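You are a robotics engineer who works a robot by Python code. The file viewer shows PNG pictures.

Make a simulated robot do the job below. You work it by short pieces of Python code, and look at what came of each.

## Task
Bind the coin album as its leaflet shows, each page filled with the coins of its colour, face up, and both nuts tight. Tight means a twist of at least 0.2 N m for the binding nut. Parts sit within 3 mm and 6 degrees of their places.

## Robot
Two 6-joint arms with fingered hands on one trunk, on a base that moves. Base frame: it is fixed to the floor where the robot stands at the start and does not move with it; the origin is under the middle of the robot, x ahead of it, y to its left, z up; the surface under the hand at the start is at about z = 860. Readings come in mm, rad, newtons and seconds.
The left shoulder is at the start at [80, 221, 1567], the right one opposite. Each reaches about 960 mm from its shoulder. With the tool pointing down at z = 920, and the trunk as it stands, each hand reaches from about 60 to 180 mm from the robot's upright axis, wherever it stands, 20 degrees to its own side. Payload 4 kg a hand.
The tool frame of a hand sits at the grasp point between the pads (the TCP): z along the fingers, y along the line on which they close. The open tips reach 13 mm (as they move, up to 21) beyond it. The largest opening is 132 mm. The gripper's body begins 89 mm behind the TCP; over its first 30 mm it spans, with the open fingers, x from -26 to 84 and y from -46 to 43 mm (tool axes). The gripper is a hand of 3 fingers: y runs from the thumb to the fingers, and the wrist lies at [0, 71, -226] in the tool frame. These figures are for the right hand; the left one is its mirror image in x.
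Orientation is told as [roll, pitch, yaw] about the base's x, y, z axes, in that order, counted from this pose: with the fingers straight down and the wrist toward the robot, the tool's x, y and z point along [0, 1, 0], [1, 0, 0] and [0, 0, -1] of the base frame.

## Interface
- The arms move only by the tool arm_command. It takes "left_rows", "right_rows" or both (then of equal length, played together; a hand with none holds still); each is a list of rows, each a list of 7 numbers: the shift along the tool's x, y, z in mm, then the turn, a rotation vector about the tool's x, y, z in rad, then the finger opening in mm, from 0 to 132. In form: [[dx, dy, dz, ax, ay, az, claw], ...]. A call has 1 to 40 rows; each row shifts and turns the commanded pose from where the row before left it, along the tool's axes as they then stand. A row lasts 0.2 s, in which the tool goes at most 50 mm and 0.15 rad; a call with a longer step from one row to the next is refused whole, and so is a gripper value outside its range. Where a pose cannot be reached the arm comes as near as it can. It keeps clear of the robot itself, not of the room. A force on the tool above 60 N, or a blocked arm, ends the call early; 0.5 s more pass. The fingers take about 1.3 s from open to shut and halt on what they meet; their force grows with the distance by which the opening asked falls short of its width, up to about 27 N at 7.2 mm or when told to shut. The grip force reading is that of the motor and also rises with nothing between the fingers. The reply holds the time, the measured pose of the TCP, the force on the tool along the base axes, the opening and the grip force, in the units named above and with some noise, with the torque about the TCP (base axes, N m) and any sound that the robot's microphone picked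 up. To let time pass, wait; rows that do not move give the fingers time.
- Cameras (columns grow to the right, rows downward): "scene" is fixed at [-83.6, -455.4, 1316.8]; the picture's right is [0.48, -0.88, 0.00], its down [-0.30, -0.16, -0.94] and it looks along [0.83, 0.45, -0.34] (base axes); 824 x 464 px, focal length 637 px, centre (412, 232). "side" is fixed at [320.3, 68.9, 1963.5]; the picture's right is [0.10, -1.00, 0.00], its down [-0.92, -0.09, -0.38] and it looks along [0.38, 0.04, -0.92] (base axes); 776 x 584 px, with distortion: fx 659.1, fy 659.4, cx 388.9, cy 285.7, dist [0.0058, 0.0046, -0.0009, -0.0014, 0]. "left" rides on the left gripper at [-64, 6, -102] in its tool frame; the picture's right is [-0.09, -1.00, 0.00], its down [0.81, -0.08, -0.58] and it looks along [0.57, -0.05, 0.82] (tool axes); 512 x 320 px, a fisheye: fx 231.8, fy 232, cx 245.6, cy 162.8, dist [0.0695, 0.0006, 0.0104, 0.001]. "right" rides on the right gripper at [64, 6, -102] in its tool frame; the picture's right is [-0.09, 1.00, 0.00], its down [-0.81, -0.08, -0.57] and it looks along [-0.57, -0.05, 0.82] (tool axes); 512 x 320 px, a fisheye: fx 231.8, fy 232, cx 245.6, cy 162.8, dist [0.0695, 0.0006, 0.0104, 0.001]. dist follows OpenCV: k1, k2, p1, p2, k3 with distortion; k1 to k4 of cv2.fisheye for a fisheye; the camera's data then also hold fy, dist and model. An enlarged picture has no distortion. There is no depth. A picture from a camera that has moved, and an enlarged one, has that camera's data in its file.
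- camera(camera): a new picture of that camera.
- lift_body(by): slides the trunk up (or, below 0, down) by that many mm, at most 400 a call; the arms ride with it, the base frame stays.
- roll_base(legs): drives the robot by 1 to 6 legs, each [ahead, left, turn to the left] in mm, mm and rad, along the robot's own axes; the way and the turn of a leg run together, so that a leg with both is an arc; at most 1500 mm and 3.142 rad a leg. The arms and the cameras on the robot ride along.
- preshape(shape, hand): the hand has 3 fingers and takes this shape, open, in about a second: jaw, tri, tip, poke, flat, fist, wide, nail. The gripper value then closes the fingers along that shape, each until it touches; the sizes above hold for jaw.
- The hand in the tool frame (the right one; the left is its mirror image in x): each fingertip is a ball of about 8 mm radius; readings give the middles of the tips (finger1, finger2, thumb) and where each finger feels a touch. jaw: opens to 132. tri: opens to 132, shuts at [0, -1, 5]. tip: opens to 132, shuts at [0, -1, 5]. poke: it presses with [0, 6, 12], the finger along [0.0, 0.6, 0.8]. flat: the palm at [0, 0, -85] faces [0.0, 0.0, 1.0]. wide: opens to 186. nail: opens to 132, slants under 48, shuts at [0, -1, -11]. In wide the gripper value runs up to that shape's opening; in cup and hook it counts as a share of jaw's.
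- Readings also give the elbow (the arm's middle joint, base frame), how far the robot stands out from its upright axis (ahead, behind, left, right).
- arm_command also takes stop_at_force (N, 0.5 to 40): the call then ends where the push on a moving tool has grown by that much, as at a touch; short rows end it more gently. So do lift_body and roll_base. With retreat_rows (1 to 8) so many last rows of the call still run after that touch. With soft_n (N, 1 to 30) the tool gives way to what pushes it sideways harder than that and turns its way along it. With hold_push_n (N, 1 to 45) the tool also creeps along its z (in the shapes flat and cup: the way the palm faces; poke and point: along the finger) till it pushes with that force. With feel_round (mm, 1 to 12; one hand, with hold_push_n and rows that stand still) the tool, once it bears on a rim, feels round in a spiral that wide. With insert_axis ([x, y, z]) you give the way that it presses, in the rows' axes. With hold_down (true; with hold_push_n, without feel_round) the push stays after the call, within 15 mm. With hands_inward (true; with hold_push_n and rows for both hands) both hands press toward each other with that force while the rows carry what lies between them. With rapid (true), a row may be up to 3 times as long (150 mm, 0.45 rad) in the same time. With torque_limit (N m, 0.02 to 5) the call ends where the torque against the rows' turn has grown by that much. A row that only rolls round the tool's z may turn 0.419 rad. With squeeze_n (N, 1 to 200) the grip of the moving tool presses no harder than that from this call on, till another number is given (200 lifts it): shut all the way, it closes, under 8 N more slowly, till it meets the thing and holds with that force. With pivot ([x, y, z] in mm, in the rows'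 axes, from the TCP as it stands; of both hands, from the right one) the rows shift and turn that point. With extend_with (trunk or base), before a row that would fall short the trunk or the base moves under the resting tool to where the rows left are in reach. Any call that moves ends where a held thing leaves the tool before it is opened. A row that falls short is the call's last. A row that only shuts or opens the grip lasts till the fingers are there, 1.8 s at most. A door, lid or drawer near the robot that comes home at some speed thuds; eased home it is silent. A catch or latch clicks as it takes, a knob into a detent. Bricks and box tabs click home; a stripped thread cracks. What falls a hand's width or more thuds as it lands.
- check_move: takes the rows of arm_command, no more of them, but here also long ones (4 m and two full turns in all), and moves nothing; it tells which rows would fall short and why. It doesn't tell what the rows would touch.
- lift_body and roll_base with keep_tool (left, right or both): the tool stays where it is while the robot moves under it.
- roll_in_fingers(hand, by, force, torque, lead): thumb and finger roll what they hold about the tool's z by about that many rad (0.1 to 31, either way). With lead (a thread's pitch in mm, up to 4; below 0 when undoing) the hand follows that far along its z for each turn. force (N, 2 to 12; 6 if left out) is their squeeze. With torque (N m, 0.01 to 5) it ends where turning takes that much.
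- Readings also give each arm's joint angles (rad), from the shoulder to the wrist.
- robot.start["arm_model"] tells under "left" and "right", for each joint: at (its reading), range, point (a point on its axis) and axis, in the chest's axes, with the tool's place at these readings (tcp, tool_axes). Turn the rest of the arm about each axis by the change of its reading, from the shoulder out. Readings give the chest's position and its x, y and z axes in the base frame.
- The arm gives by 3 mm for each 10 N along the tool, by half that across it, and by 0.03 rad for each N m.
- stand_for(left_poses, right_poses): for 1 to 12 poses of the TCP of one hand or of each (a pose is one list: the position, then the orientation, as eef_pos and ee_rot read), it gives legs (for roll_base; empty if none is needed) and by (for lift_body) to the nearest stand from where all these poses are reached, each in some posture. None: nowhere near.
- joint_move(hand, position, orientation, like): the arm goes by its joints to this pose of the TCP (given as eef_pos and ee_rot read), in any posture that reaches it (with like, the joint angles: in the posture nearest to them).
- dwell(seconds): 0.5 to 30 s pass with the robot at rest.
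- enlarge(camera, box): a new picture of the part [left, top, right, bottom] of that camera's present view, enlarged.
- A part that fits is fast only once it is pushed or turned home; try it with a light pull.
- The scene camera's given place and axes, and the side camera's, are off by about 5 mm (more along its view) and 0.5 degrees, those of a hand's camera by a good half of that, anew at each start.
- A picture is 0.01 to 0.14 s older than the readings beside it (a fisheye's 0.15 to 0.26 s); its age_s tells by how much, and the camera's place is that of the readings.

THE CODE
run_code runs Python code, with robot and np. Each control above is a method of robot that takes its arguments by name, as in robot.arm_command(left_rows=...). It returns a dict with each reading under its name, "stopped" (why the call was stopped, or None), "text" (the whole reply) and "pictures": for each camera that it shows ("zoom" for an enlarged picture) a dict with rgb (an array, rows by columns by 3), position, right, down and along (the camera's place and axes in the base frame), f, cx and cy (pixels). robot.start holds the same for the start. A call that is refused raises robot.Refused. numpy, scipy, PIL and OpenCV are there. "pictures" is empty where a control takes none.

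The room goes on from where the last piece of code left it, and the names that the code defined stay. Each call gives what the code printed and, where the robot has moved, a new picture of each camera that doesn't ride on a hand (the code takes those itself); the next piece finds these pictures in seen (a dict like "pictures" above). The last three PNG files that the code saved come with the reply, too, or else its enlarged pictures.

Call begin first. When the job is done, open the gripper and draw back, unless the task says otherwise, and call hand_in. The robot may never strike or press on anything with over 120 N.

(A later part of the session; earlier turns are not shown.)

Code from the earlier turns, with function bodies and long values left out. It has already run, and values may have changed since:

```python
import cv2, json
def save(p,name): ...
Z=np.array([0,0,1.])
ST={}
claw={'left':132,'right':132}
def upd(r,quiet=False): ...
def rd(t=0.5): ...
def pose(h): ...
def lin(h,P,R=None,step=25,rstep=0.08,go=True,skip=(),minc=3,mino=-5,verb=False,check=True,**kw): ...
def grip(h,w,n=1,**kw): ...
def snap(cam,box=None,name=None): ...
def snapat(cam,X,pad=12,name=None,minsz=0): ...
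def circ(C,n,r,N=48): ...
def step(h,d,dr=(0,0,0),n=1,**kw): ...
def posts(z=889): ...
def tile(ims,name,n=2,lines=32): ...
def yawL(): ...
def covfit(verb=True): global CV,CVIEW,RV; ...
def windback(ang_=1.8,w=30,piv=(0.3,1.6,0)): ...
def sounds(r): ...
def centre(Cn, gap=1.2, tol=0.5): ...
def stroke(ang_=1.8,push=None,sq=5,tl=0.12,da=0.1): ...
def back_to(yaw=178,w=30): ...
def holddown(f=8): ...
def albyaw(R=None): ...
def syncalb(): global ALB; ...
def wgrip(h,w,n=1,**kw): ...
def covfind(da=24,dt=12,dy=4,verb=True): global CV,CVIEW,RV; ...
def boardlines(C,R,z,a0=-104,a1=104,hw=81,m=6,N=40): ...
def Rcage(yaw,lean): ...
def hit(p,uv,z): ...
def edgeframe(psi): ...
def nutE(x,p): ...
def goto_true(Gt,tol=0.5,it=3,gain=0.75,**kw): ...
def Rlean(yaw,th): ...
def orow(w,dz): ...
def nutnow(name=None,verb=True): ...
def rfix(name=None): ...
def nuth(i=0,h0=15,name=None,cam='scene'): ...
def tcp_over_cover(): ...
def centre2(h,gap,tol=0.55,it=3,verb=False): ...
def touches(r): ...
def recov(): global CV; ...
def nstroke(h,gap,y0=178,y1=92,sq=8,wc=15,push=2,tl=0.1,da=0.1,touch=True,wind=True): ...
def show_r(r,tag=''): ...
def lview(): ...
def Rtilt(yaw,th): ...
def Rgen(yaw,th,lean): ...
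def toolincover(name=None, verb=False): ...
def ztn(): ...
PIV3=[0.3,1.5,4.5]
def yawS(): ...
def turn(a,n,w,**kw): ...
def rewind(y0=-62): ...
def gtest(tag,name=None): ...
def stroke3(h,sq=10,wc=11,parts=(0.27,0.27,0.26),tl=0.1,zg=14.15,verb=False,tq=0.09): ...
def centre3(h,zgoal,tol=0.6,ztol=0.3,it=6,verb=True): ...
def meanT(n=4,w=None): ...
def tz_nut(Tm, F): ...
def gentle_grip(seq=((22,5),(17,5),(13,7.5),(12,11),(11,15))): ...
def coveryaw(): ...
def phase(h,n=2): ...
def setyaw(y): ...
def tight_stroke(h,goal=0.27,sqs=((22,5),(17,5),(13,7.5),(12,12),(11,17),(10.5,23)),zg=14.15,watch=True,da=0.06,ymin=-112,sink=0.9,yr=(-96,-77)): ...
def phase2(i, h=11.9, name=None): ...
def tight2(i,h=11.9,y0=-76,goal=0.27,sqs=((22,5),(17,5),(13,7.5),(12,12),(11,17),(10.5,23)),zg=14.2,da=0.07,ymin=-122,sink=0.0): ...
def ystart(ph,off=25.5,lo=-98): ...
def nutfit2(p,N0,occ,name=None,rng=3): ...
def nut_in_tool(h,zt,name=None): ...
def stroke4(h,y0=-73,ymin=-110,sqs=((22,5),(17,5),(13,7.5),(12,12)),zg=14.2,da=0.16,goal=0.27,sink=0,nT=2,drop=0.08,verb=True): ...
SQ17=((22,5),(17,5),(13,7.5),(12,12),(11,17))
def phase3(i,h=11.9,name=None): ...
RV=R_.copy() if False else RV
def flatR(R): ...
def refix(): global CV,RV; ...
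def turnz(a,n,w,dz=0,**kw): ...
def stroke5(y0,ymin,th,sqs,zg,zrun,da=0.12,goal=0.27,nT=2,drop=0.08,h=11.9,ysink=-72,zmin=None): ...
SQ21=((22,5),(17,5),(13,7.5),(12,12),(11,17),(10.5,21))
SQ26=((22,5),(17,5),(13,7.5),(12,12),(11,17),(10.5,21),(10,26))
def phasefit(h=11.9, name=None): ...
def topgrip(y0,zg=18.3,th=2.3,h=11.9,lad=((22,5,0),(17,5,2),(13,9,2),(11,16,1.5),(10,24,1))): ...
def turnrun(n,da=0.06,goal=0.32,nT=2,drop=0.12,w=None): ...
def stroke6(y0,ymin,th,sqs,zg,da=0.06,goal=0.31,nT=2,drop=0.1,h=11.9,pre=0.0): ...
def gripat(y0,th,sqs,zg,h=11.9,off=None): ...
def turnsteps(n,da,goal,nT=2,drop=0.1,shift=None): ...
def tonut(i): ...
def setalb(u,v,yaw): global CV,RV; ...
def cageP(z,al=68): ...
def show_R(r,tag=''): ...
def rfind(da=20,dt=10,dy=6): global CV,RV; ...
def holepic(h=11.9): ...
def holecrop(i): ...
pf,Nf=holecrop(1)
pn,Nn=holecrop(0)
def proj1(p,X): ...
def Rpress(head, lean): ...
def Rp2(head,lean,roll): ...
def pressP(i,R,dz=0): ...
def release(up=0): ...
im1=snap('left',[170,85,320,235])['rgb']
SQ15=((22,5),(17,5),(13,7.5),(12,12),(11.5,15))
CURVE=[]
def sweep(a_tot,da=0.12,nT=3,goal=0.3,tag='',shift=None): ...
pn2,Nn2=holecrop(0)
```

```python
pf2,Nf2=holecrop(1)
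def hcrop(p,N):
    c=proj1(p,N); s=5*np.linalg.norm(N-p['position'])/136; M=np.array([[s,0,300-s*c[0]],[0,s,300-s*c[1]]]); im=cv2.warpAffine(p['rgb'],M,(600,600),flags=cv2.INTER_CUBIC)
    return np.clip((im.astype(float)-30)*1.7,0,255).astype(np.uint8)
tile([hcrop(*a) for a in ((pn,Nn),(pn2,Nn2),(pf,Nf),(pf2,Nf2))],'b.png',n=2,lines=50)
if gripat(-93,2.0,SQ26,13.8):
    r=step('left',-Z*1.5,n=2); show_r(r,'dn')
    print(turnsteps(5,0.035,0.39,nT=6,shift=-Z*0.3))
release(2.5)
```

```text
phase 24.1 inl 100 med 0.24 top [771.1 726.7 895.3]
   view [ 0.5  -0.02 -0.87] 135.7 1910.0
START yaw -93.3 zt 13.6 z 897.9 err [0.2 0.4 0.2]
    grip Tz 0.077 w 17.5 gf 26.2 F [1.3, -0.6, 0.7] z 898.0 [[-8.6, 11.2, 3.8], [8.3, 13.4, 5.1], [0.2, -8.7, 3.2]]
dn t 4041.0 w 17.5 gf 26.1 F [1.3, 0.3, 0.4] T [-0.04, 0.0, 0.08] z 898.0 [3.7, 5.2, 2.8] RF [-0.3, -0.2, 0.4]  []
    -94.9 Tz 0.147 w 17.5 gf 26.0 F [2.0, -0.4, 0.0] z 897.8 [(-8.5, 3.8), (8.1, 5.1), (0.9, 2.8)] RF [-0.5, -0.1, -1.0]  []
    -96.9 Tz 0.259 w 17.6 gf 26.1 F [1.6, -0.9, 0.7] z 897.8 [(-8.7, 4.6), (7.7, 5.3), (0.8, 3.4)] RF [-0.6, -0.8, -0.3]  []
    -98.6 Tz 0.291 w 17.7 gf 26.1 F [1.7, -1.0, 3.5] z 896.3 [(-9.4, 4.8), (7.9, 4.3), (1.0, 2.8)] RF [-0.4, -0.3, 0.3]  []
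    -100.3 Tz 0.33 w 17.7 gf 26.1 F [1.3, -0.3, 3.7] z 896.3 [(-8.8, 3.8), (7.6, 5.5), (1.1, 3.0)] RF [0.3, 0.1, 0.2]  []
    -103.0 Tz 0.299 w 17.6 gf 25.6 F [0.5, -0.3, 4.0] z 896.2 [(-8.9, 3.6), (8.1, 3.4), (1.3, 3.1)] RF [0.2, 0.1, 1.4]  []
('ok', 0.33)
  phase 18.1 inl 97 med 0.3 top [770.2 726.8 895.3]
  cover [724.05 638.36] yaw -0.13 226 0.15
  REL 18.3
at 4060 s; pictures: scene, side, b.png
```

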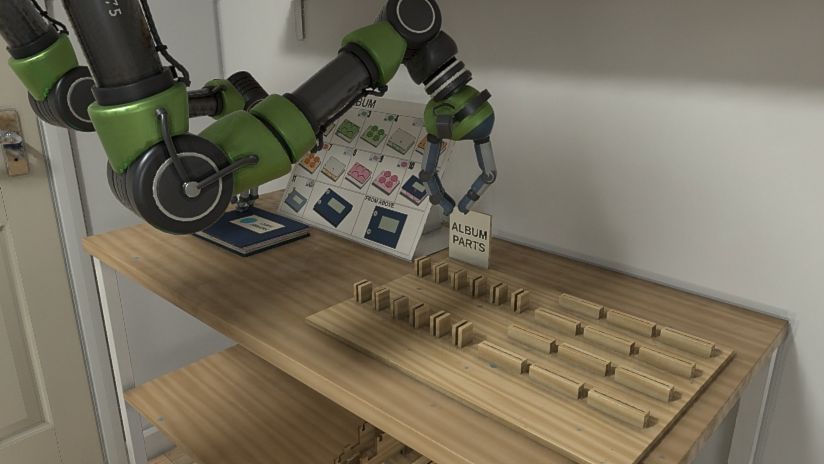

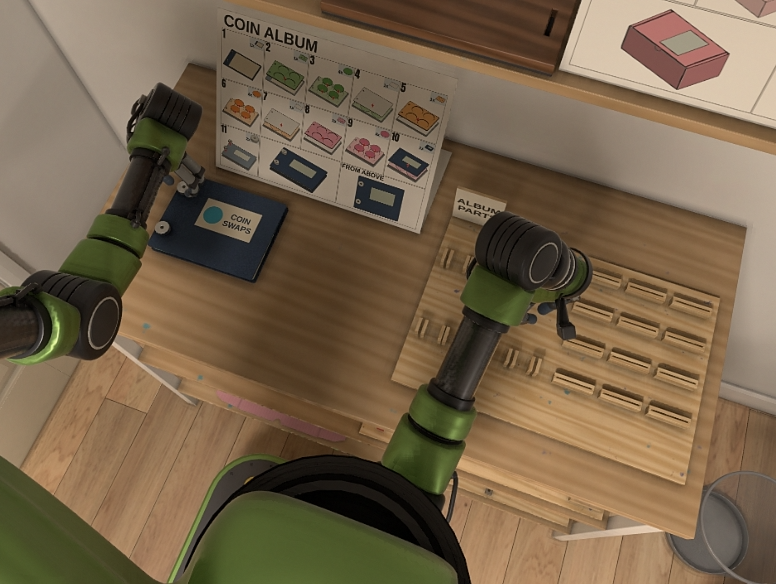

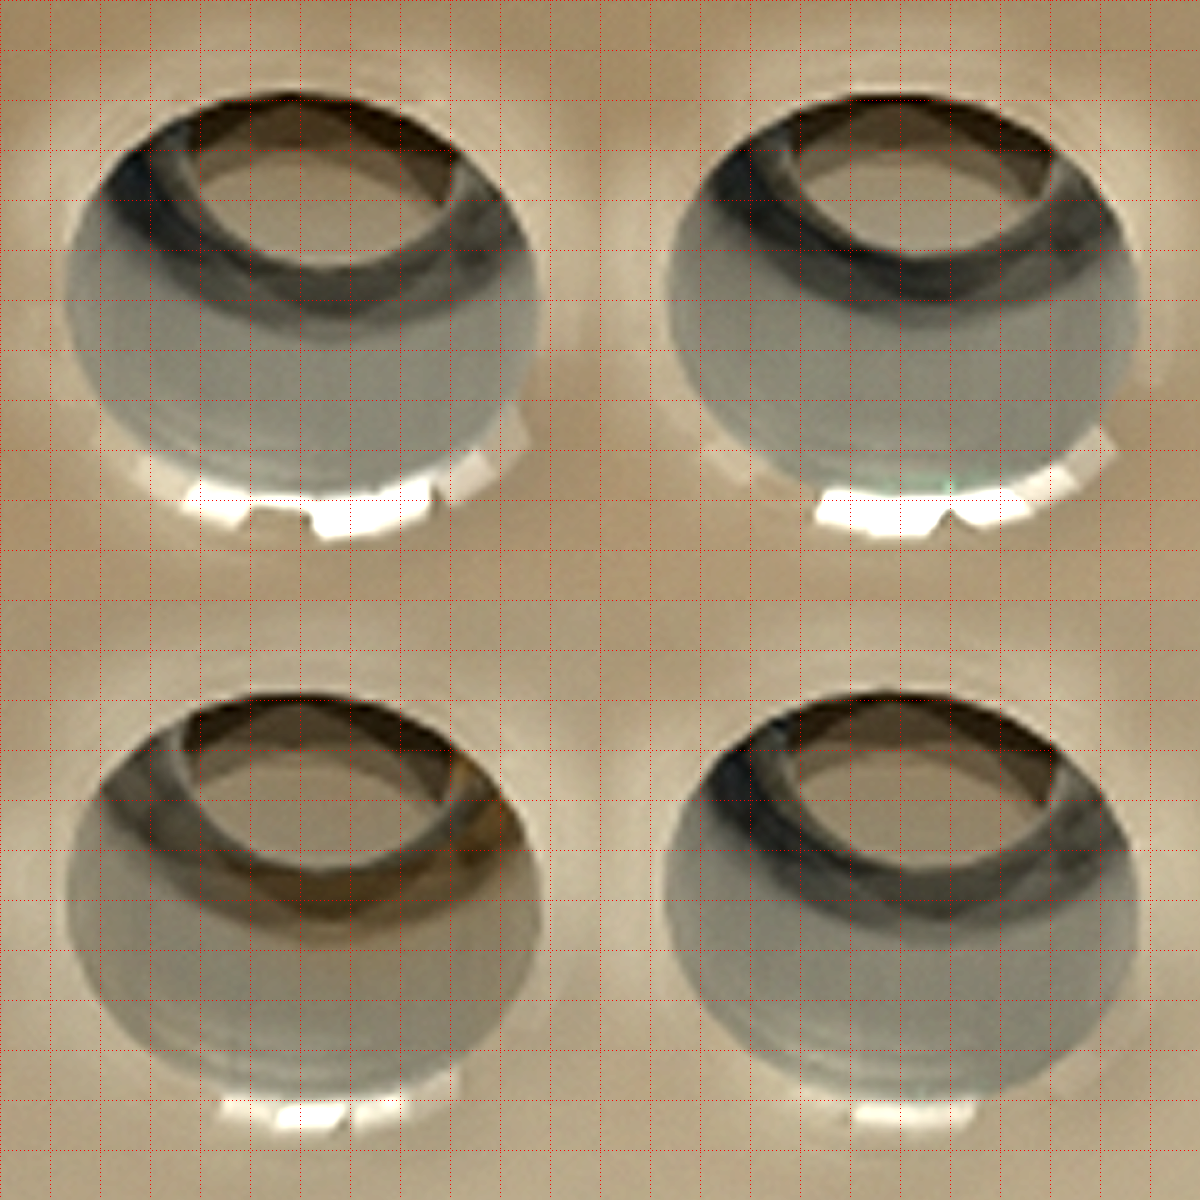

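```python
tonut(0)
if gripat(-66,0.5,SQ17,14.3): sweep(76,da=0.1,tag='near fwd 1')
release()
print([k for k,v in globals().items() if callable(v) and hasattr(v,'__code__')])
```

```text
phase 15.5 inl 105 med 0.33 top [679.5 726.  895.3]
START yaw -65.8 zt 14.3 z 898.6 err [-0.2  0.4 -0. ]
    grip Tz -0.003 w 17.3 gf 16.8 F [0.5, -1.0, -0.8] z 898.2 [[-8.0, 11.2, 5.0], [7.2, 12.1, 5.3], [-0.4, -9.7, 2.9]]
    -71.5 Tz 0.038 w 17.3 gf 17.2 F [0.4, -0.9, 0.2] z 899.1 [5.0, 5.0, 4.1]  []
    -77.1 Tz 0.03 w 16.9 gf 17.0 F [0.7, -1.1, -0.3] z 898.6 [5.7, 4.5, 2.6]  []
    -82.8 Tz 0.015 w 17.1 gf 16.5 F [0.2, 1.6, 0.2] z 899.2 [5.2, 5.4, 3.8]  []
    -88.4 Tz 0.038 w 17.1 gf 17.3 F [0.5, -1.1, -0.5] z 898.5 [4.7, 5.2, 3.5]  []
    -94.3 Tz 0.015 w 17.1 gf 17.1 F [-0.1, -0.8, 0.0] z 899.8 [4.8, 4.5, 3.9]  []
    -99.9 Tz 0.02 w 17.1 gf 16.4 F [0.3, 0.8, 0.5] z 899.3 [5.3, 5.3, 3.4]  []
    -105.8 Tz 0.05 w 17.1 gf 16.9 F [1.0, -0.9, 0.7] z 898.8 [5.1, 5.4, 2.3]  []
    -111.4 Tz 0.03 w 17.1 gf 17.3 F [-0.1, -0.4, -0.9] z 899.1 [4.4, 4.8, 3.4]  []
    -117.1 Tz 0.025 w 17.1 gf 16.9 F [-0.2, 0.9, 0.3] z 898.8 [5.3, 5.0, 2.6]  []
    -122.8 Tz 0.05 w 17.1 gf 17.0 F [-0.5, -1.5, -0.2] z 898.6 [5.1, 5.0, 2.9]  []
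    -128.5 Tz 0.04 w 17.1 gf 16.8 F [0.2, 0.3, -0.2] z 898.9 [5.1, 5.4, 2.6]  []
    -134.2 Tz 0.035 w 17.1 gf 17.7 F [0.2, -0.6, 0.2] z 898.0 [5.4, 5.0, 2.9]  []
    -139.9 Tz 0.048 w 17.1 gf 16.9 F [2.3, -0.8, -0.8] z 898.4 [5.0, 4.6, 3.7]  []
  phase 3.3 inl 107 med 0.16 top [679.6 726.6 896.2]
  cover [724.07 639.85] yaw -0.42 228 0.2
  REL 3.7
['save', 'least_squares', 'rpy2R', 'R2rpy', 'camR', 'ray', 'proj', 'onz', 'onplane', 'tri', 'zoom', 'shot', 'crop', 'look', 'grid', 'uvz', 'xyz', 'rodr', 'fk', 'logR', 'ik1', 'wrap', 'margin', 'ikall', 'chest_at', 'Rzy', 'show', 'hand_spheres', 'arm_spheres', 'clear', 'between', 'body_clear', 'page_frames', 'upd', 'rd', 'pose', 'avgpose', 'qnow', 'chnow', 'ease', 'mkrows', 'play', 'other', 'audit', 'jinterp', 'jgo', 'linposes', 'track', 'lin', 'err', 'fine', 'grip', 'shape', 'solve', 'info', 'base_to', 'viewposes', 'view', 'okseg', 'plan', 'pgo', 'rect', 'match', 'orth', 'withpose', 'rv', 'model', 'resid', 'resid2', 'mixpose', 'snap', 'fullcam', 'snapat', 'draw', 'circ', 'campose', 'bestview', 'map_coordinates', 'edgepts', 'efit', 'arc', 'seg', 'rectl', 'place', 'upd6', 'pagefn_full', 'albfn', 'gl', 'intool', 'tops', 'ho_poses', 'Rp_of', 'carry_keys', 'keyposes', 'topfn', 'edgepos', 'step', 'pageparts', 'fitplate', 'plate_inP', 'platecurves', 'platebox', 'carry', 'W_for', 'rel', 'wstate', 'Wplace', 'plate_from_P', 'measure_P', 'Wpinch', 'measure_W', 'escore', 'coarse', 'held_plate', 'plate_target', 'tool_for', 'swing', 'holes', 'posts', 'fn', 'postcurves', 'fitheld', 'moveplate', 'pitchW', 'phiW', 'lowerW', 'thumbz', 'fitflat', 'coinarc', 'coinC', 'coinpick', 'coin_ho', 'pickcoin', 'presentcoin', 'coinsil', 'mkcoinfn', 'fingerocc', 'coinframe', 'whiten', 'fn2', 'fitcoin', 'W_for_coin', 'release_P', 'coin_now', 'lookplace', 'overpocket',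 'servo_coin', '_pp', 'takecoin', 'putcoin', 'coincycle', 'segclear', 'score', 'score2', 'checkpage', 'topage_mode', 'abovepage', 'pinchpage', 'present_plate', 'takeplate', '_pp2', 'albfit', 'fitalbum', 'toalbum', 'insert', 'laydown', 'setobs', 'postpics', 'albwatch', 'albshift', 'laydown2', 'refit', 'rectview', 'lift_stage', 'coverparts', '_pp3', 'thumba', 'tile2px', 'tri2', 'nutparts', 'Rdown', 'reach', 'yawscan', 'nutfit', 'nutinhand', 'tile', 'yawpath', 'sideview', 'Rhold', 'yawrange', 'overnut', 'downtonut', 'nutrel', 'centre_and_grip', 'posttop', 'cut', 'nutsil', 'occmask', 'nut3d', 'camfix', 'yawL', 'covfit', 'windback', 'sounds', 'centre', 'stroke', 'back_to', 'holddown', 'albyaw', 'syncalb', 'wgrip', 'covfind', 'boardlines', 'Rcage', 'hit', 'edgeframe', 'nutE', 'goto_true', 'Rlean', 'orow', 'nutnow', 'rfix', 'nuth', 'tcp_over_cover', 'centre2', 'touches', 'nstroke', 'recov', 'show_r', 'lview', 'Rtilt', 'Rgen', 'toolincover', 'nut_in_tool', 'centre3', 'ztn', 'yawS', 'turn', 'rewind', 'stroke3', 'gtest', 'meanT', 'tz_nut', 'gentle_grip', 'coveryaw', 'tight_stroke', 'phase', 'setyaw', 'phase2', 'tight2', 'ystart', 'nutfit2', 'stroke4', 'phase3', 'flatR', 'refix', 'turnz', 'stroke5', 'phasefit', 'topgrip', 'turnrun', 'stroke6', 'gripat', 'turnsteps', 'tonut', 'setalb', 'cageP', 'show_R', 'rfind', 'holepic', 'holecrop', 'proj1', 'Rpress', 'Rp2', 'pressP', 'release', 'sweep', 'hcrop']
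at 4108 s; pictures: scene, side, 5952_zoom.png, 6018_zoom.png, 6019_zoom.png
```

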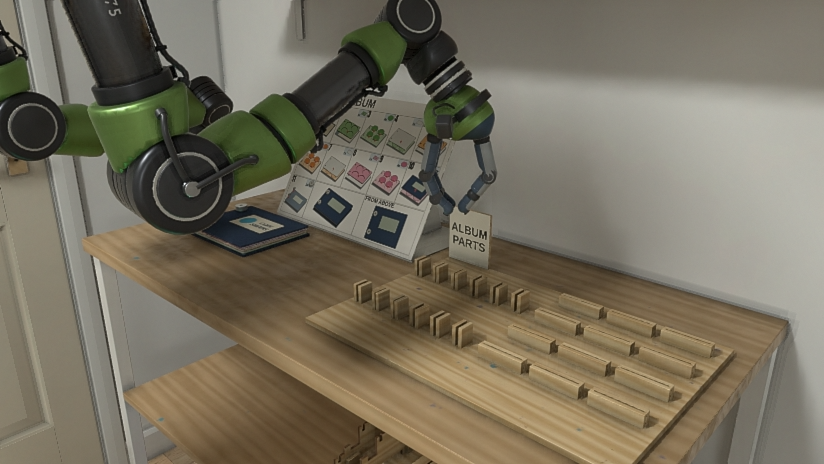

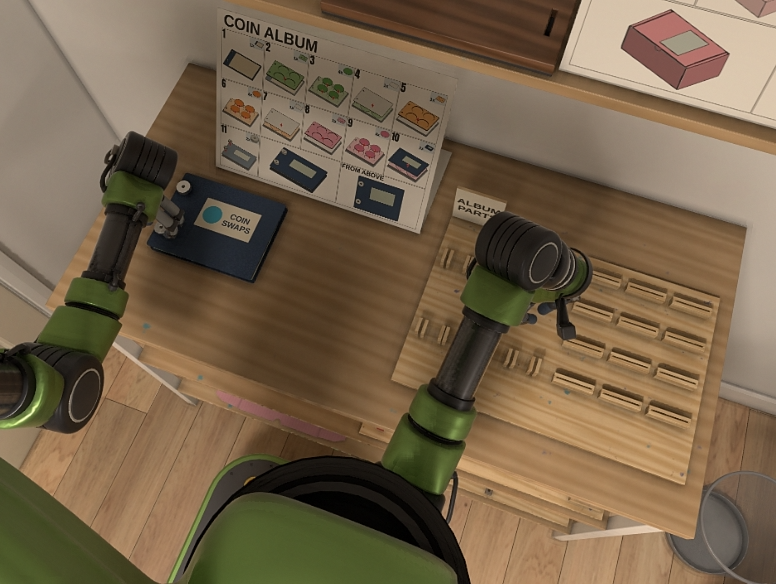

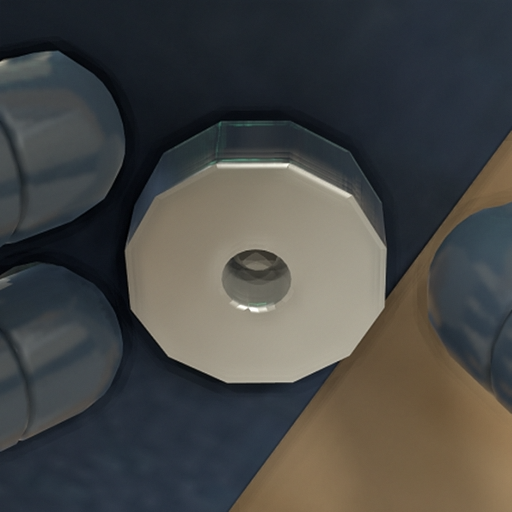

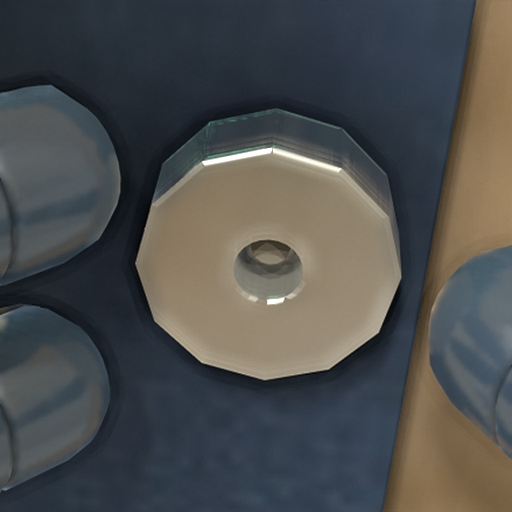

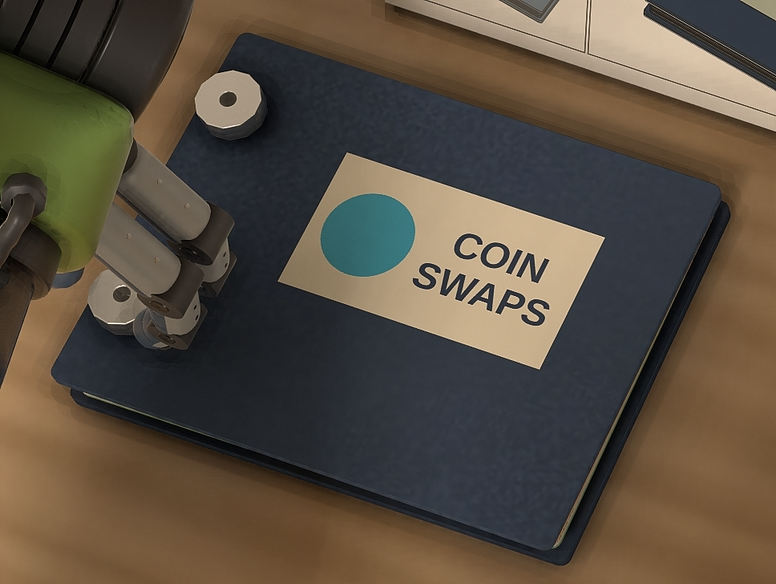

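```python
if gripat(-52,0.5,SQ21,14.2): sweep(100,da=0.07,tag='near fwd 2',goal=0.235)
release()
```

```text
START yaw -51.7 zt 14.3 z 898.6 err [-0.3 -0.2 -0.1]
    grip Tz 0.033 w 18.3 gf 20.5 F [-0.4, -0.2, 1.3] z 898.2 [[-7.6, 10.9, 5.0], [7.7, 12.9, 4.9], [0.1, -9.0, 3.8]]
    -55.7 Tz 0.058 w 18.4 gf 21.0 F [0.4, 0.9, -0.7] z 898.2 [5.3, 4.8, 4.5]  []
    -59.6 Tz 0.06 w 18.6 gf 21.0 F [0.6, 0.5, -0.4] z 898.1 [5.2, 4.2, 3.6]  []
    -63.6 Tz 0.068 w 18.6 gf 21.3 F [2.5, -0.5, -0.2] z 898.1 [5.7, 3.8, 2.8]  []
    -67.6 Tz 0.052 w 18.6 gf 20.9 F [2.0, 0.2, 0.5] z 898.1 [4.5, 3.9, 4.5]  []
    -71.6 Tz 0.05 w 18.6 gf 20.6 F [1.4, -0.3, -0.3] z 899.8 [3.4, 4.6, 2.8]  []
    -75.7 Tz 0.053 w 18.5 gf 20.7 F [0.7, 0.8, -0.2] z 899.3 [4.1, 4.6, 2.4]  []
    -79.7 Tz 0.038 w 18.6 gf 21.1 F [1.3, -1.0, -0.1] z 899.3 [3.8, 4.1, 2.6]  []
    -83.8 Tz 0.032 w 18.5 gf 21.4 F [0.1, -1.1, -0.7] z 898.3 [4.1, 3.7, 4.2]  []
    -87.9 Tz 0.062 w 18.5 gf 21.1 F [0.8, 0.2, 0.3] z 898.1 [4.2, 3.9, 4.1]  []
    -91.8 Tz 0.07 w 18.5 gf 20.9 F [0.9, -0.8, 0.0] z 898.2 [3.6, 3.9, 4.3]  []
    -95.7 Tz 0.09 w 18.3 gf 20.9 F [-0.6, 1.2, -0.5] z 898.5 [3.7, 4.1, 3.9]  []
    -99.5 Tz 0.1 w 18.3 gf 20.8 F [-0.3, 0.7, -0.3] z 899.8 [2.6, 4.5, 3.4]  []
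    -104.0 Tz 0.11 w 18.3 gf 20.9 F [-0.3, 1.0, -0.1] z 899.8 [3.5, 4.5, 3.3]  []
    -107.9 Tz 0.108 w 18.3 gf 21.4 F [0.0, 0.9, 0.2] z 899.3 [4.7, 3.8, 4.0]  []
    -111.7 Tz 0.112 w 18.3 gf 21.4 F [1.0, -0.7, 0.5] z 899.6 [4.9, 5.1, 3.8]  []
    -115.9 Tz 0.108 w 18.2 gf 20.9 F [0.1, -1.3, -0.1] z 899.7 [5.2, 5.6, 4.3]  []
    -119.8 Tz 0.143 w 18.2 gf 20.7 F [0.8, -1.1, 0.2] z 899.4 [4.7, 4.6, 4.4]  []
    -123.8 Tz 0.122 w 18.2 gf 21.9 F [0.0, 0.1, 0.2] z 899.8 [5.3, 5.0, 4.0]  []
    -127.8 Tz 0.13 w 18.2 gf 21.1 F [0.6, -0.1, -0.5] z 899.6 [4.8, 5.3, 3.4]  []
    -132.0 Tz 0.148 w 18.2 gf 21.1 F [0.0, -0.5, 0.2] z 898.6 [4.6, 5.0, 4.8]  []
    -135.8 Tz 0.108 w 16.7 gf 21.2 F [-0.9, -1.0, 13.2] z 903.6 [11.2, 12.1, 10.2]  []
    -139.9 Tz 0.167 w 16.7 gf 21.1 F [-0.9, 0.4, 12.5] z 903.5 [11.3, 11.9, 10.1]  []
    -143.8 Tz 0.17 w 16.7 gf 21.4 F [0.3, -1.0, 11.9] z 903.5 [10.8, 11.6, 9.6]  []
    -147.7 Tz 0.262 w 16.7 gf 21.3 F [0.9, -2.3, 13.0] z 903.1 [10.9, 12.4, 10.0]  []
  phase 4.6 inl 107 med 0.29 top [679.8 728.  895.3]
  cover [723.08 640.02] yaw -0.81 230 0.2
  REL 5.4
at 4174 s; pictures: scene, side, 6038_zoom.png, 6149_zoom.png, 6150_zoom.png
```

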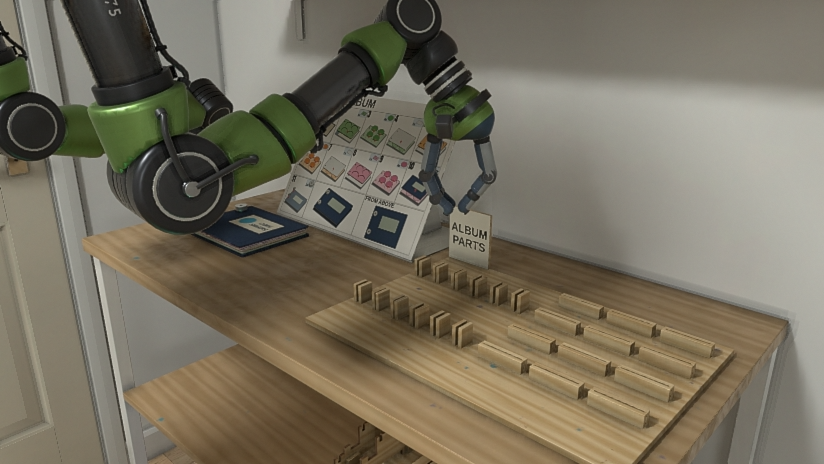

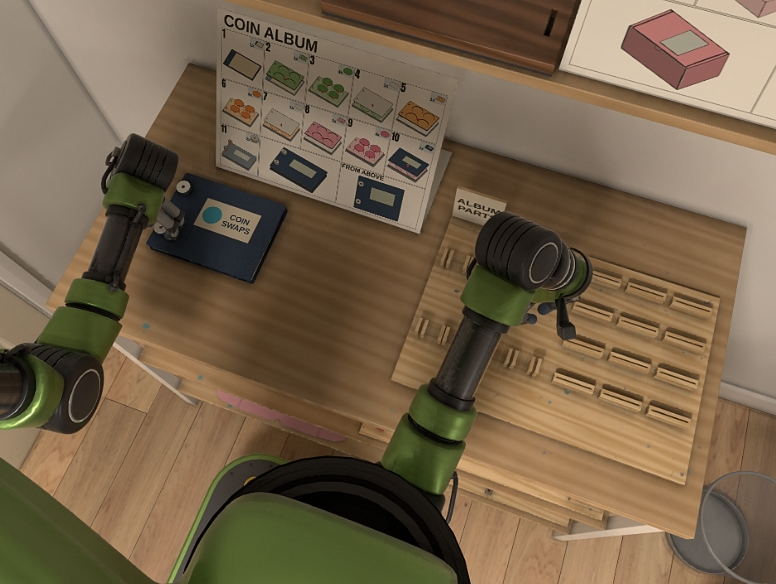

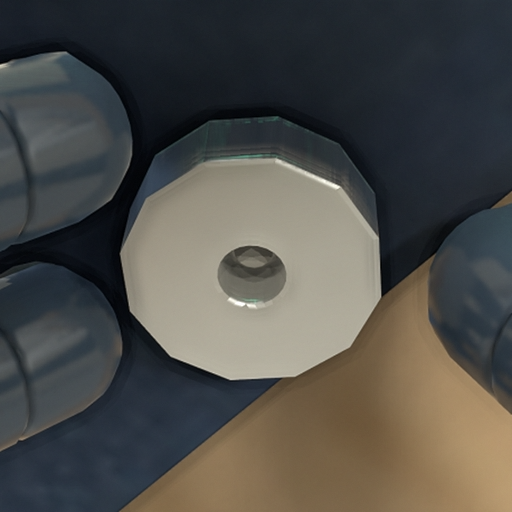

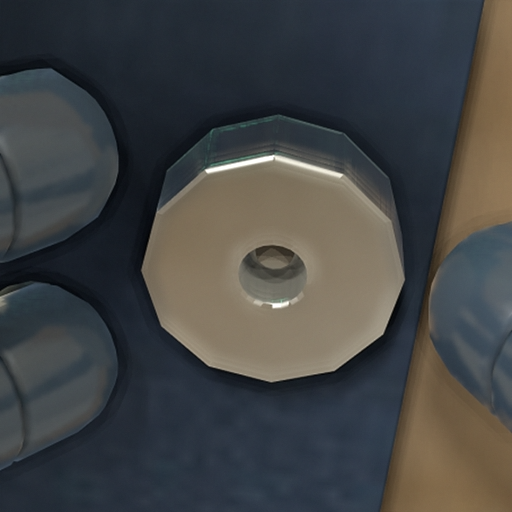

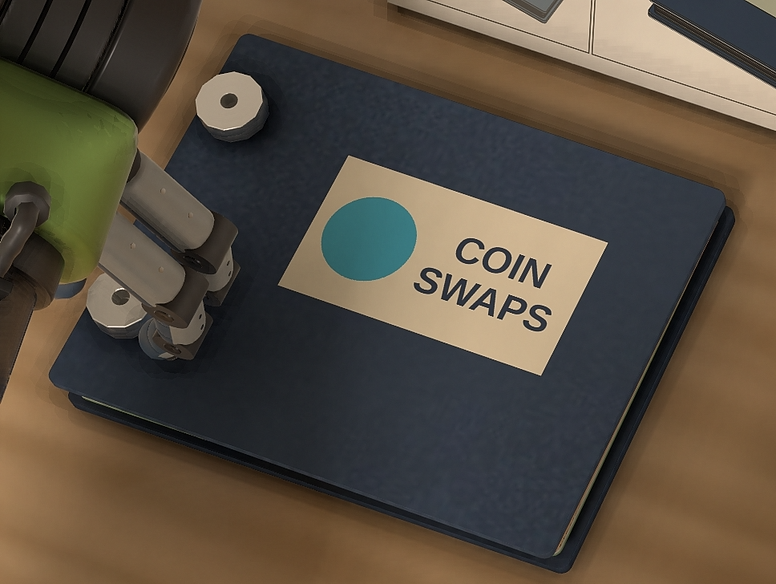

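```python
SQ12=((22,5),(17,5),(13,7.5),(12,12)); SQ9=((22,5),(16,5),(13,9))
NS={'ang':0.0,'h':11.9,'ph':4.6}     # degrees undone from the stop, height of the top over the cover
def hofang(a): return 11.9+max(0,a-60)/360+min(a,60)/600
def fast(y0,y1,h,sq=SQ9,tl=0.1,dz=0.0,zoff=2.0,push=None,th=0.5):
    grip('left',31); a=np.radians(yawS()-y0)
    if abs(a)>0.03: turn(a,max(2,int(np.ceil(abs(a)/0.13))),31)
    rd(); zg=max(h+zoff-1.0,14.1)
    zt,e,ph=centre3(h,zg,tol=0.6,ztol=0.5,it=6,verb=False); ya=yawS()
    for wc,s in sq: r=upd(robot.arm_command(left_rows=[[0,0,0,0,0,0,wc]]*2,squeeze_n=s)); claw['left']=wc
    w0=r['left_width']
    if w0<14.5: show_r(r,'soft'); return 'soft',0
    a=np.radians(ya-y1); Ts=[]; Fs=[]; st=None
    for k in range(3):
        kw=dict(hold_push_n=push) if push else {}
        r=turnz(a/3,max(2,int(np.ceil(abs(a/3)/0.09))),claw['left'],dz/3,torque_limit=tl,**kw); Ts.append(r['left_wrist_torque'][2]); Fs.append(r['left_contact_force'][2])
        if r['stopped'] or r['left_width']<14.5: st=r['stopped'] or 'soft'; break
    print(f"  h {h:.2f} ph {ph:.0f} {ya:.0f}->{yawS():.0f} w {w0},{r['left_width']} Tz {Ts} Fz {Fs} F {r['left_contact_force']} z {r['left_eef_pos'][2]}",[x and x[2] for x in (r.get('left_touch') or [])],(st or '')[:120],sounds(r)[:-1])
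    return st or 'ok',yawS()-ya
lin('left',pose('left')[0],Rtilt(-100,0.5),minc=0,mino=10); rd()
s,d=fast(-133,-50,11.9,sq=SQ15,tl=0.25); NS['ang']+=d-3
for k in range(4):
    if s!='ok': break
    s,d=fast(-142,-50,hofang(NS['ang']),sq=SQ12 if k==0 else SQ9,dz=0.25); NS['ang']+=d
grip('left',31); step('left',Z*9,n=3); rd(); phasefit(hofang(NS['ang']),'a.png'); covfit(); syncalb(); print(NS,hofang(NS['ang']))
```

```text
h 11.90 ph 3 -133->-50 w 17.2,17.2 Tz [-0.12, -0.04, -0.07] Fz [0.5, 0.0, -0.4] F [-2.1, -1.0, -0.4] z 897.1 [5.0, 5.8, 2.9]  []
  h 12.05 ph 27 -142->-50 w 17.0,18.1 Tz [-0.04, -0.03, -0.03] Fz [0.2, -0.1, 0.7] F [-1.9, 0.6, 0.7] z 897.2 [5.1, 4.9, 2.7]  []
  h 12.31 ph 29 -142->-50 w 17.6,16.5 Tz [-0.05, -0.02, -0.04] Fz [-0.7, -0.1, -0.3] F [-1.4, -0.9, -0.3] z 897.5 [5.4, 5.0, 3.4]  []
  h 12.57 ph 27 -142->-50 w 19.9,18.9 Tz [-0.03, -0.04, -0.05] Fz [0.1, 0.4, 2.1] F [-0.5, -0.3, 2.1] z 897.0 [3.9, 5.0, 2.9]  []
  h 12.82 ph 29 -142->-50 w 19.6,18.8 Tz [0.0, -0.02, -0.03] Fz [-0.1, 0.1, 1.0] F [-0.1, 0.8, 1.0] z 897.5 [4.9, 4.9, 3.1]  []
  phase 28.3 inl 103 med 0.28 top [686.2 730.  896.5]
  cover [727.72 640.16] yaw -2.22 234 0.16
{'ang': np.float64(447.9177847679579), 'h': 11.9, 'ph': 4.6} 13.077549402133217
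at 4256 s; pictures: scene, side, a.png
```

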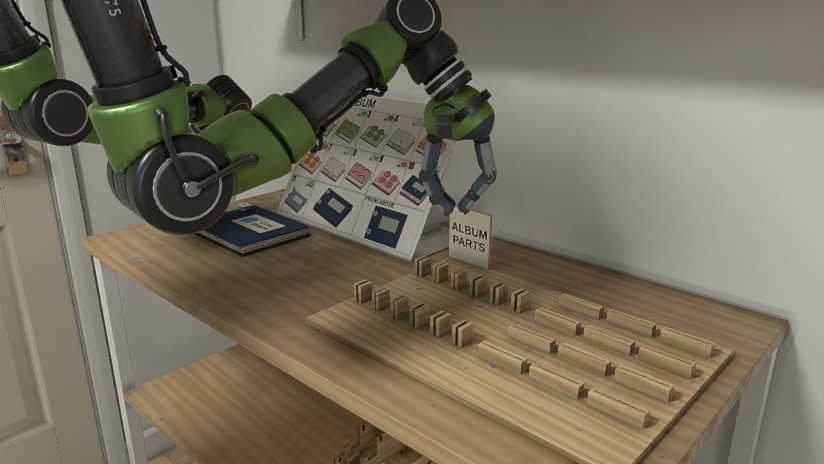

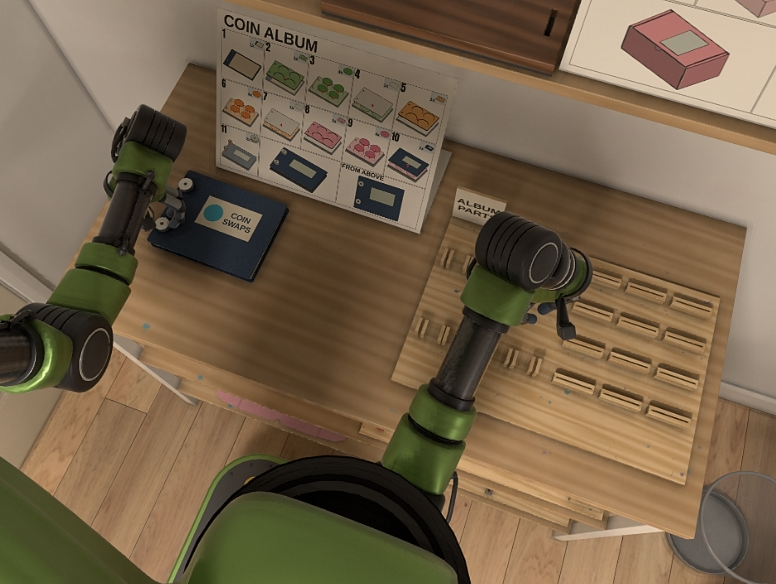

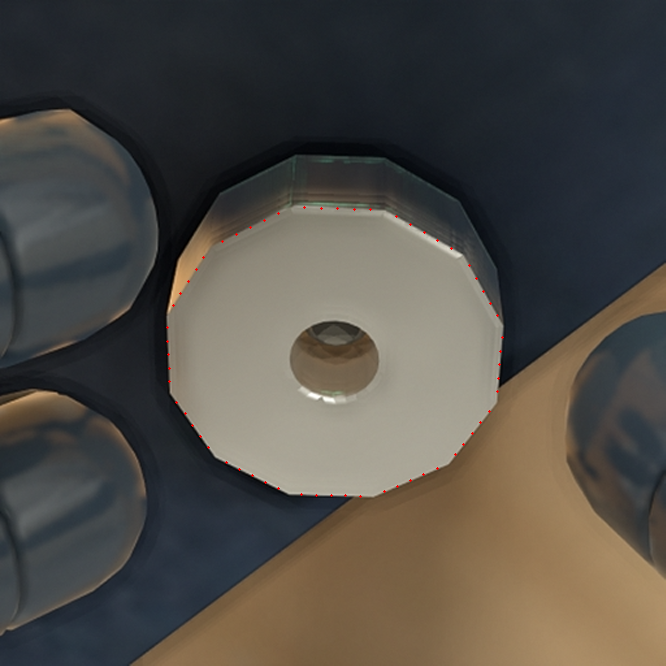

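```python
NS['ang']=445.2
def depthpic(h):
    lin('left',pose('left')[0],Rtilt(-90,2.7),minc=0,mino=10); rd()
    centre3(h,h+11,tol=0.8,ztol=1.5,it=5,verb=False); ph,N=phasefit(h); p=snapat('left',circ(N,Z,16),0)
    lin('left',pose('left')[0],Rtilt(-100,0.5),minc=0,mino=10); rd(); return hcrop(p,N)
DP={0:hcrop(pn,Nn),160:hcrop(pn2,Nn2)}; DP[445]=depthpic(13.1)
for k in range(5):
    s,d=fast(-142,-50,hofang(NS['ang']),dz=0.25); NS['ang']+=d
    if s!='ok': break
grip('left',31); step('left',Z*9,n=3); rd(); DP[900]=depthpic(hofang(NS['ang'])); covfit(); syncalb(); print(NS,hofang(NS['ang']))
tile(list(DP.values()),'a.png',n=2,lines=50)
```

```text
phase 28.1 inl 103 med 0.25 top [686.5 728.6 896.5]
  h 13.07 ph 0 -142->-50 w 20.0,18.2 Tz [-0.06, -0.02, -0.01] Fz [1.0, 1.7, 0.0] F [-0.4, 1.1, 0.0] z 899.2 [5.3, 4.7, 3.9]  []
  h 13.33 ph 22 -142->-50 w 19.2,19.7 Tz [-0.03, -0.03, 0.0] Fz [0.2, 0.7, -0.3] F [0.5, -1.3, -0.3] z 897.9 [4.7, 4.0, 3.3]  []
  h 13.58 ph 23 -142->-50 w 18.7,18.9 Tz [-0.02, -0.05, -0.04] Fz [-0.6, 0.4, 0.5] F [0.6, -1.2, 0.5] z 899.9 [3.9, 4.4, 4.6]  []
  h 13.84 ph 1 -142->-50 w 17.3,17.7 Tz [-0.03, 0.0, 0.02] Fz [-0.2, 0.0, 0.3] F [-0.2, -1.7, 0.3] z 899.0 [5.1, 4.0, 4.5]  []
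  h 14.09 ph 0 -142->-50 w 19.2,18.4 Tz [-0.02, -0.02, -0.01] Fz [-0.1, 1.3, -0.9] F [-0.7, -0.5, -0.9] z 899.1 [5.2, 4.1, 2.2]  []
  phase 27.6 inl 97 med 0.21 top [690.7 732.1 897.8]
  cover [730.12 641.79] yaw -3.32 236 0.17
{'ang': np.float64(904.0818981202763), 'h': 11.9, 'ph': 4.6} 14.344671939222989
at 4349 s; pictures: scene, side, a.png
```

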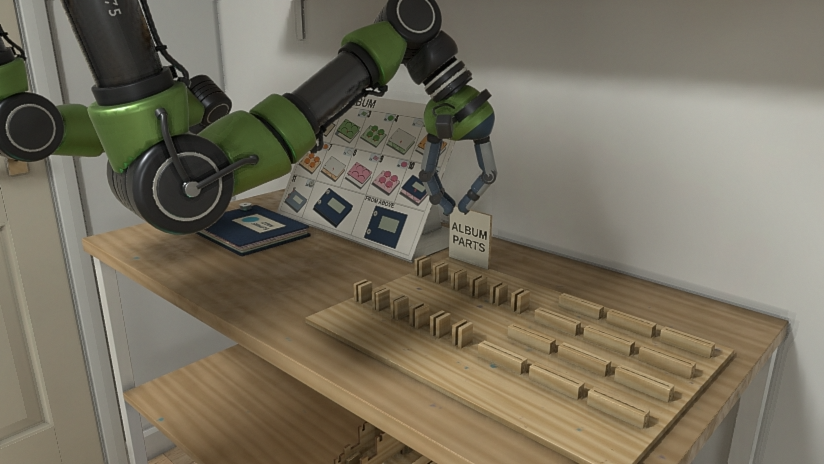

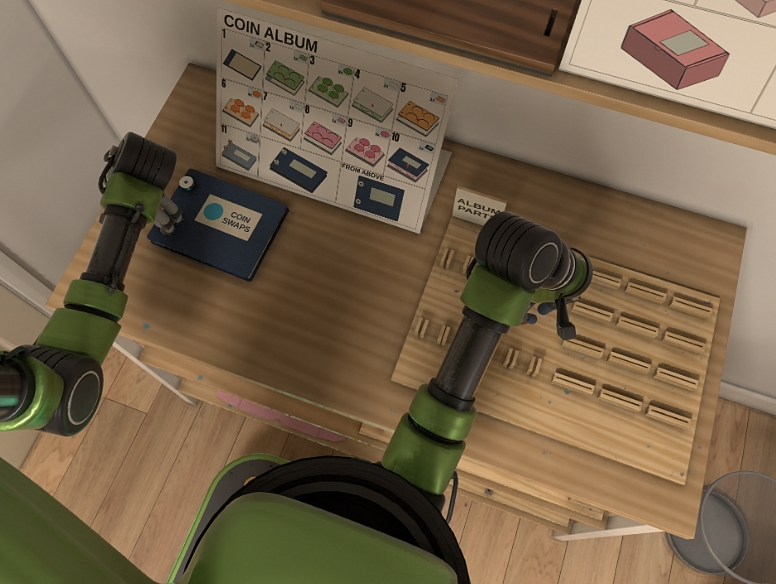

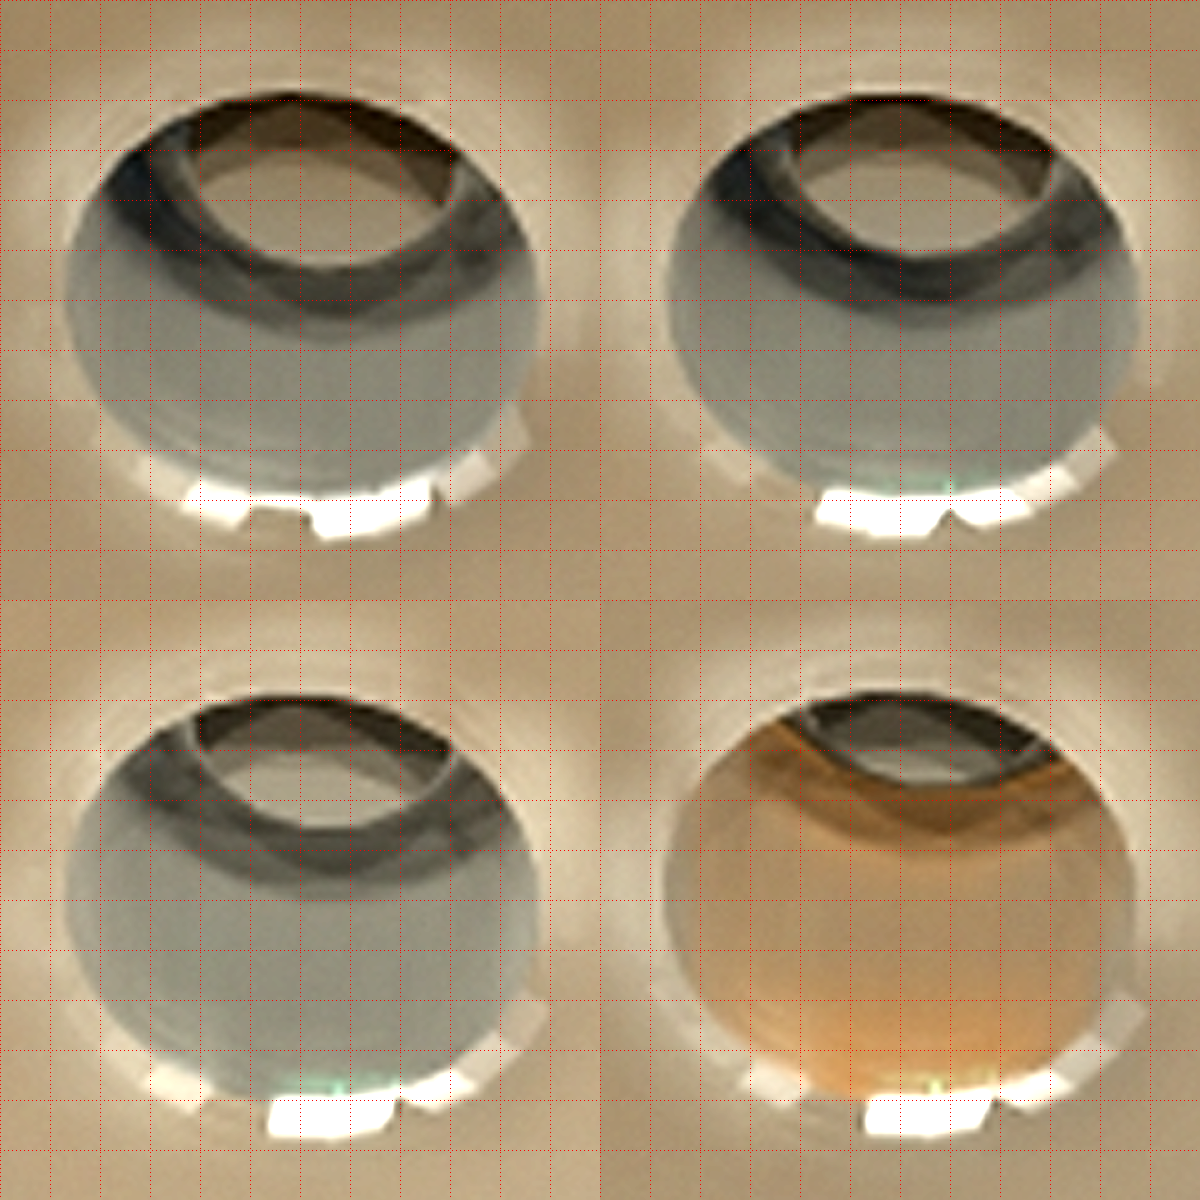

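```python
NS['ang']=895.6
for k in range(4):
    s,d=fast(-141,-51,hofang(NS['ang']),dz=0.25); NS['ang']+=d
    if s!='ok': break
grip('left',31); step('left',Z*9,n=3); rd(); DP[1255]=depthpic(hofang(NS['ang'])); covfit(); syncalb(); print(NS,hofang(NS['ang']))
tile([DP[900],DP[1255]],'a.png',n=2,lines=50)
```

```text
h 14.32 ph 29 -141->-51 w 21.0,19.8 Tz [-0.01, -0.03, -0.02] Fz [0.4, 0.3, -0.1] F [-0.7, 0.2, -0.1] z 899.4 [3.9, 4.6, 3.1]  []
  h 14.57 ph 27 -141->-51 w 19.3,19.7 Tz [-0.01, -0.04, -0.04] Fz [0.6, 1.5, -0.3] F [-1.7, 0.2, -0.3] z 898.7 [4.9, 5.6, 2.8]  []
  h 14.82 ph 28 -141->-51 w 19.0,19.1 Tz [-0.04, 0.0, -0.04] Fz [-0.6, 0.5, 0.7] F [-0.4, 0.0, 0.7] z 900.8 [4.8, 5.0, 2.9]  []
  h 15.07 ph 28 -141->-51 w 19.5,18.5 Tz [-0.01, -0.04, -0.03] Fz [-0.8, 0.7, -0.4] F [-1.0, 0.1, -0.4] z 901.2 [5.3, 5.1, 3.0]  []
  phase 24.6 inl 102 med 0.22 top [693.4 732.2 898.8]
  cover [731.99 642.32] yaw -4.06 240 0.19
{'ang': np.float64(1254.7872417675128), 'h': 11.9, 'ph': 4.6} 15.318853449354203
at 4418 s; pictures: scene, side, a.png
```

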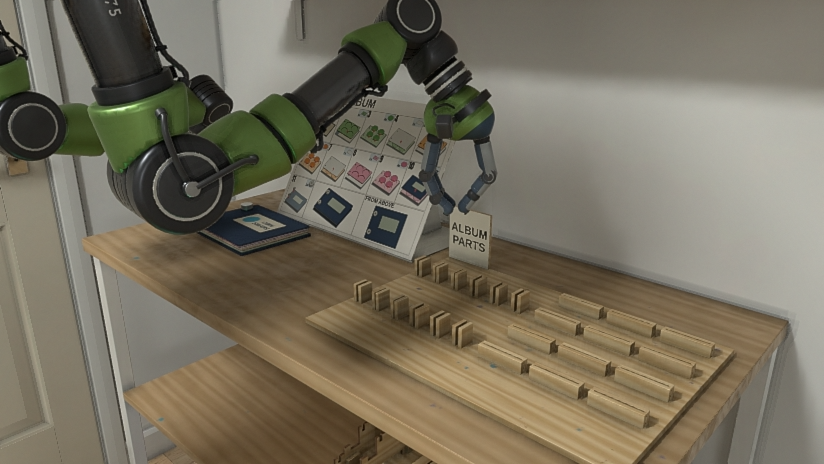

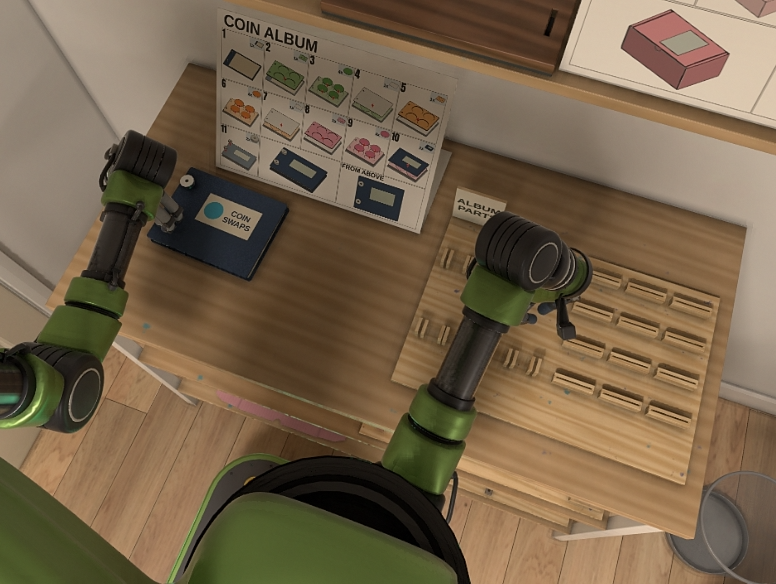

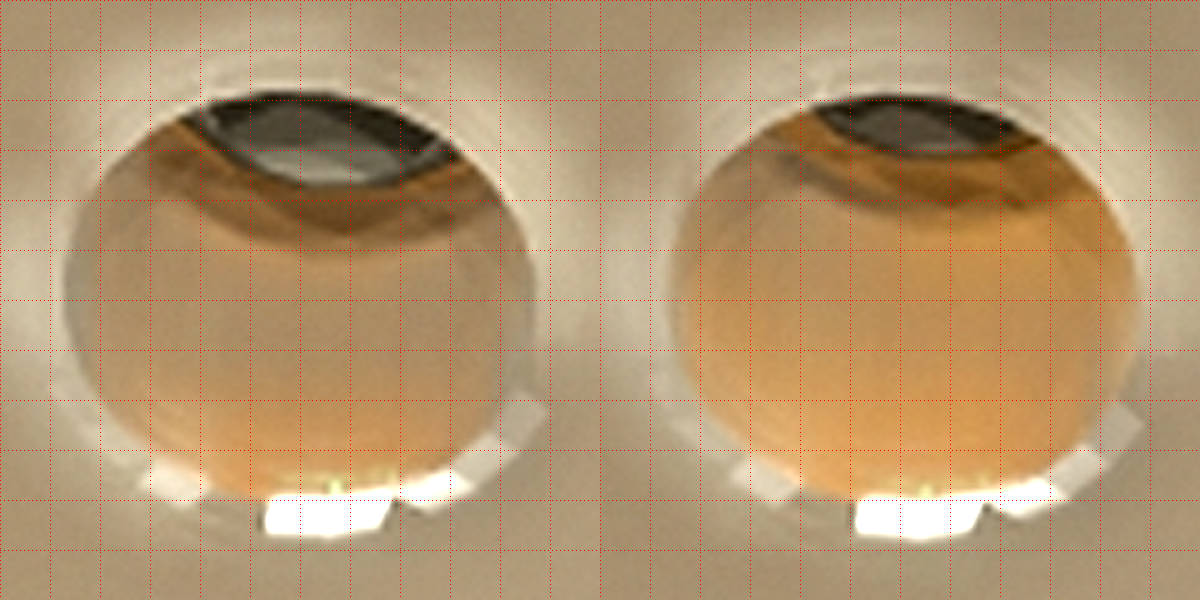

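```python
def pulltest(up=2.5):
    rd(); F0=ST['left_mean force'][2]; z0=pose('left')[0][2]
    step('left',Z*up,n=3); r=upd(robot.arm_command(left_rows=[[0,0,0,0,0,0,claw['left']]]*5)); F1=r['left_mean force'][2]; z1=r['left_eef_pos'][2]
    print('    pull',F0,'->',F1,'z',round(z0,1),z1,'w',r['left_width'],[x and x[2] for x in (r.get('left_touch') or [])],sounds(r)[:-1]); return F1
NS['ang']=1253.4
for k in range(4):
    s,d=fast(-141,-51,hofang(NS['ang']),dz=0.25,zoff=1.2); NS['ang']+=d
    if s!='ok': break
    F=pulltest()
    if F>-0.7: print('free?'); break
    step('left',-Z*2.5,n=3)
print(NS,hofang(NS['ang'])); save(snapat('scene',circ(posts(892)[0],Z,30),0),'a.png'); save(snap('left',[170,85,320,235]),'b.png')
```

```text
h 15.31 ph 23 -141->-51 w 17.7,18.4 Tz [-0.01, -0.05, -0.04] Fz [0.1, 1.6, 0.4] F [0.9, -0.4, 0.4] z 899.5 [5.3, 4.9, 2.8]  []
    pull -0.07 -> -3.01 z 899.5 901.1 w 18.3 [5.3, 4.9, 3.0] []
  h 15.56 ph 27 -141->-51 w 19.4,19.2 Tz [0.0, -0.07, -0.02] Fz [1.3, 0.9, -0.1] F [-1.1, -1.3, -0.1] z 900.5 [5.0, 5.2, 2.9]  []
    pull 0.12 -> -2.99 z 900.6 900.5 w 17.9 [4.3, 6.0, 3.9] []
  h 15.81 ph 23 -141->-51 w 19.2,18.9 Tz [-0.03, -0.02, 0.01] Fz [-0.7, -0.2, -0.4] F [0.2, -1.1, -0.4] z 902.2 [5.1, 5.0, 3.4]  []
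    pull 0.15 -> -0.21 z 902.2 904.0 w 18.9 [4.8, 4.9, 3.9] []
free?
{'ang': np.float64(1522.9766426090523), 'h': 11.9, 'ph': 4.6} 16.06382400724737
at 4475 s; pictures: scene, side, a.png, b.png
```

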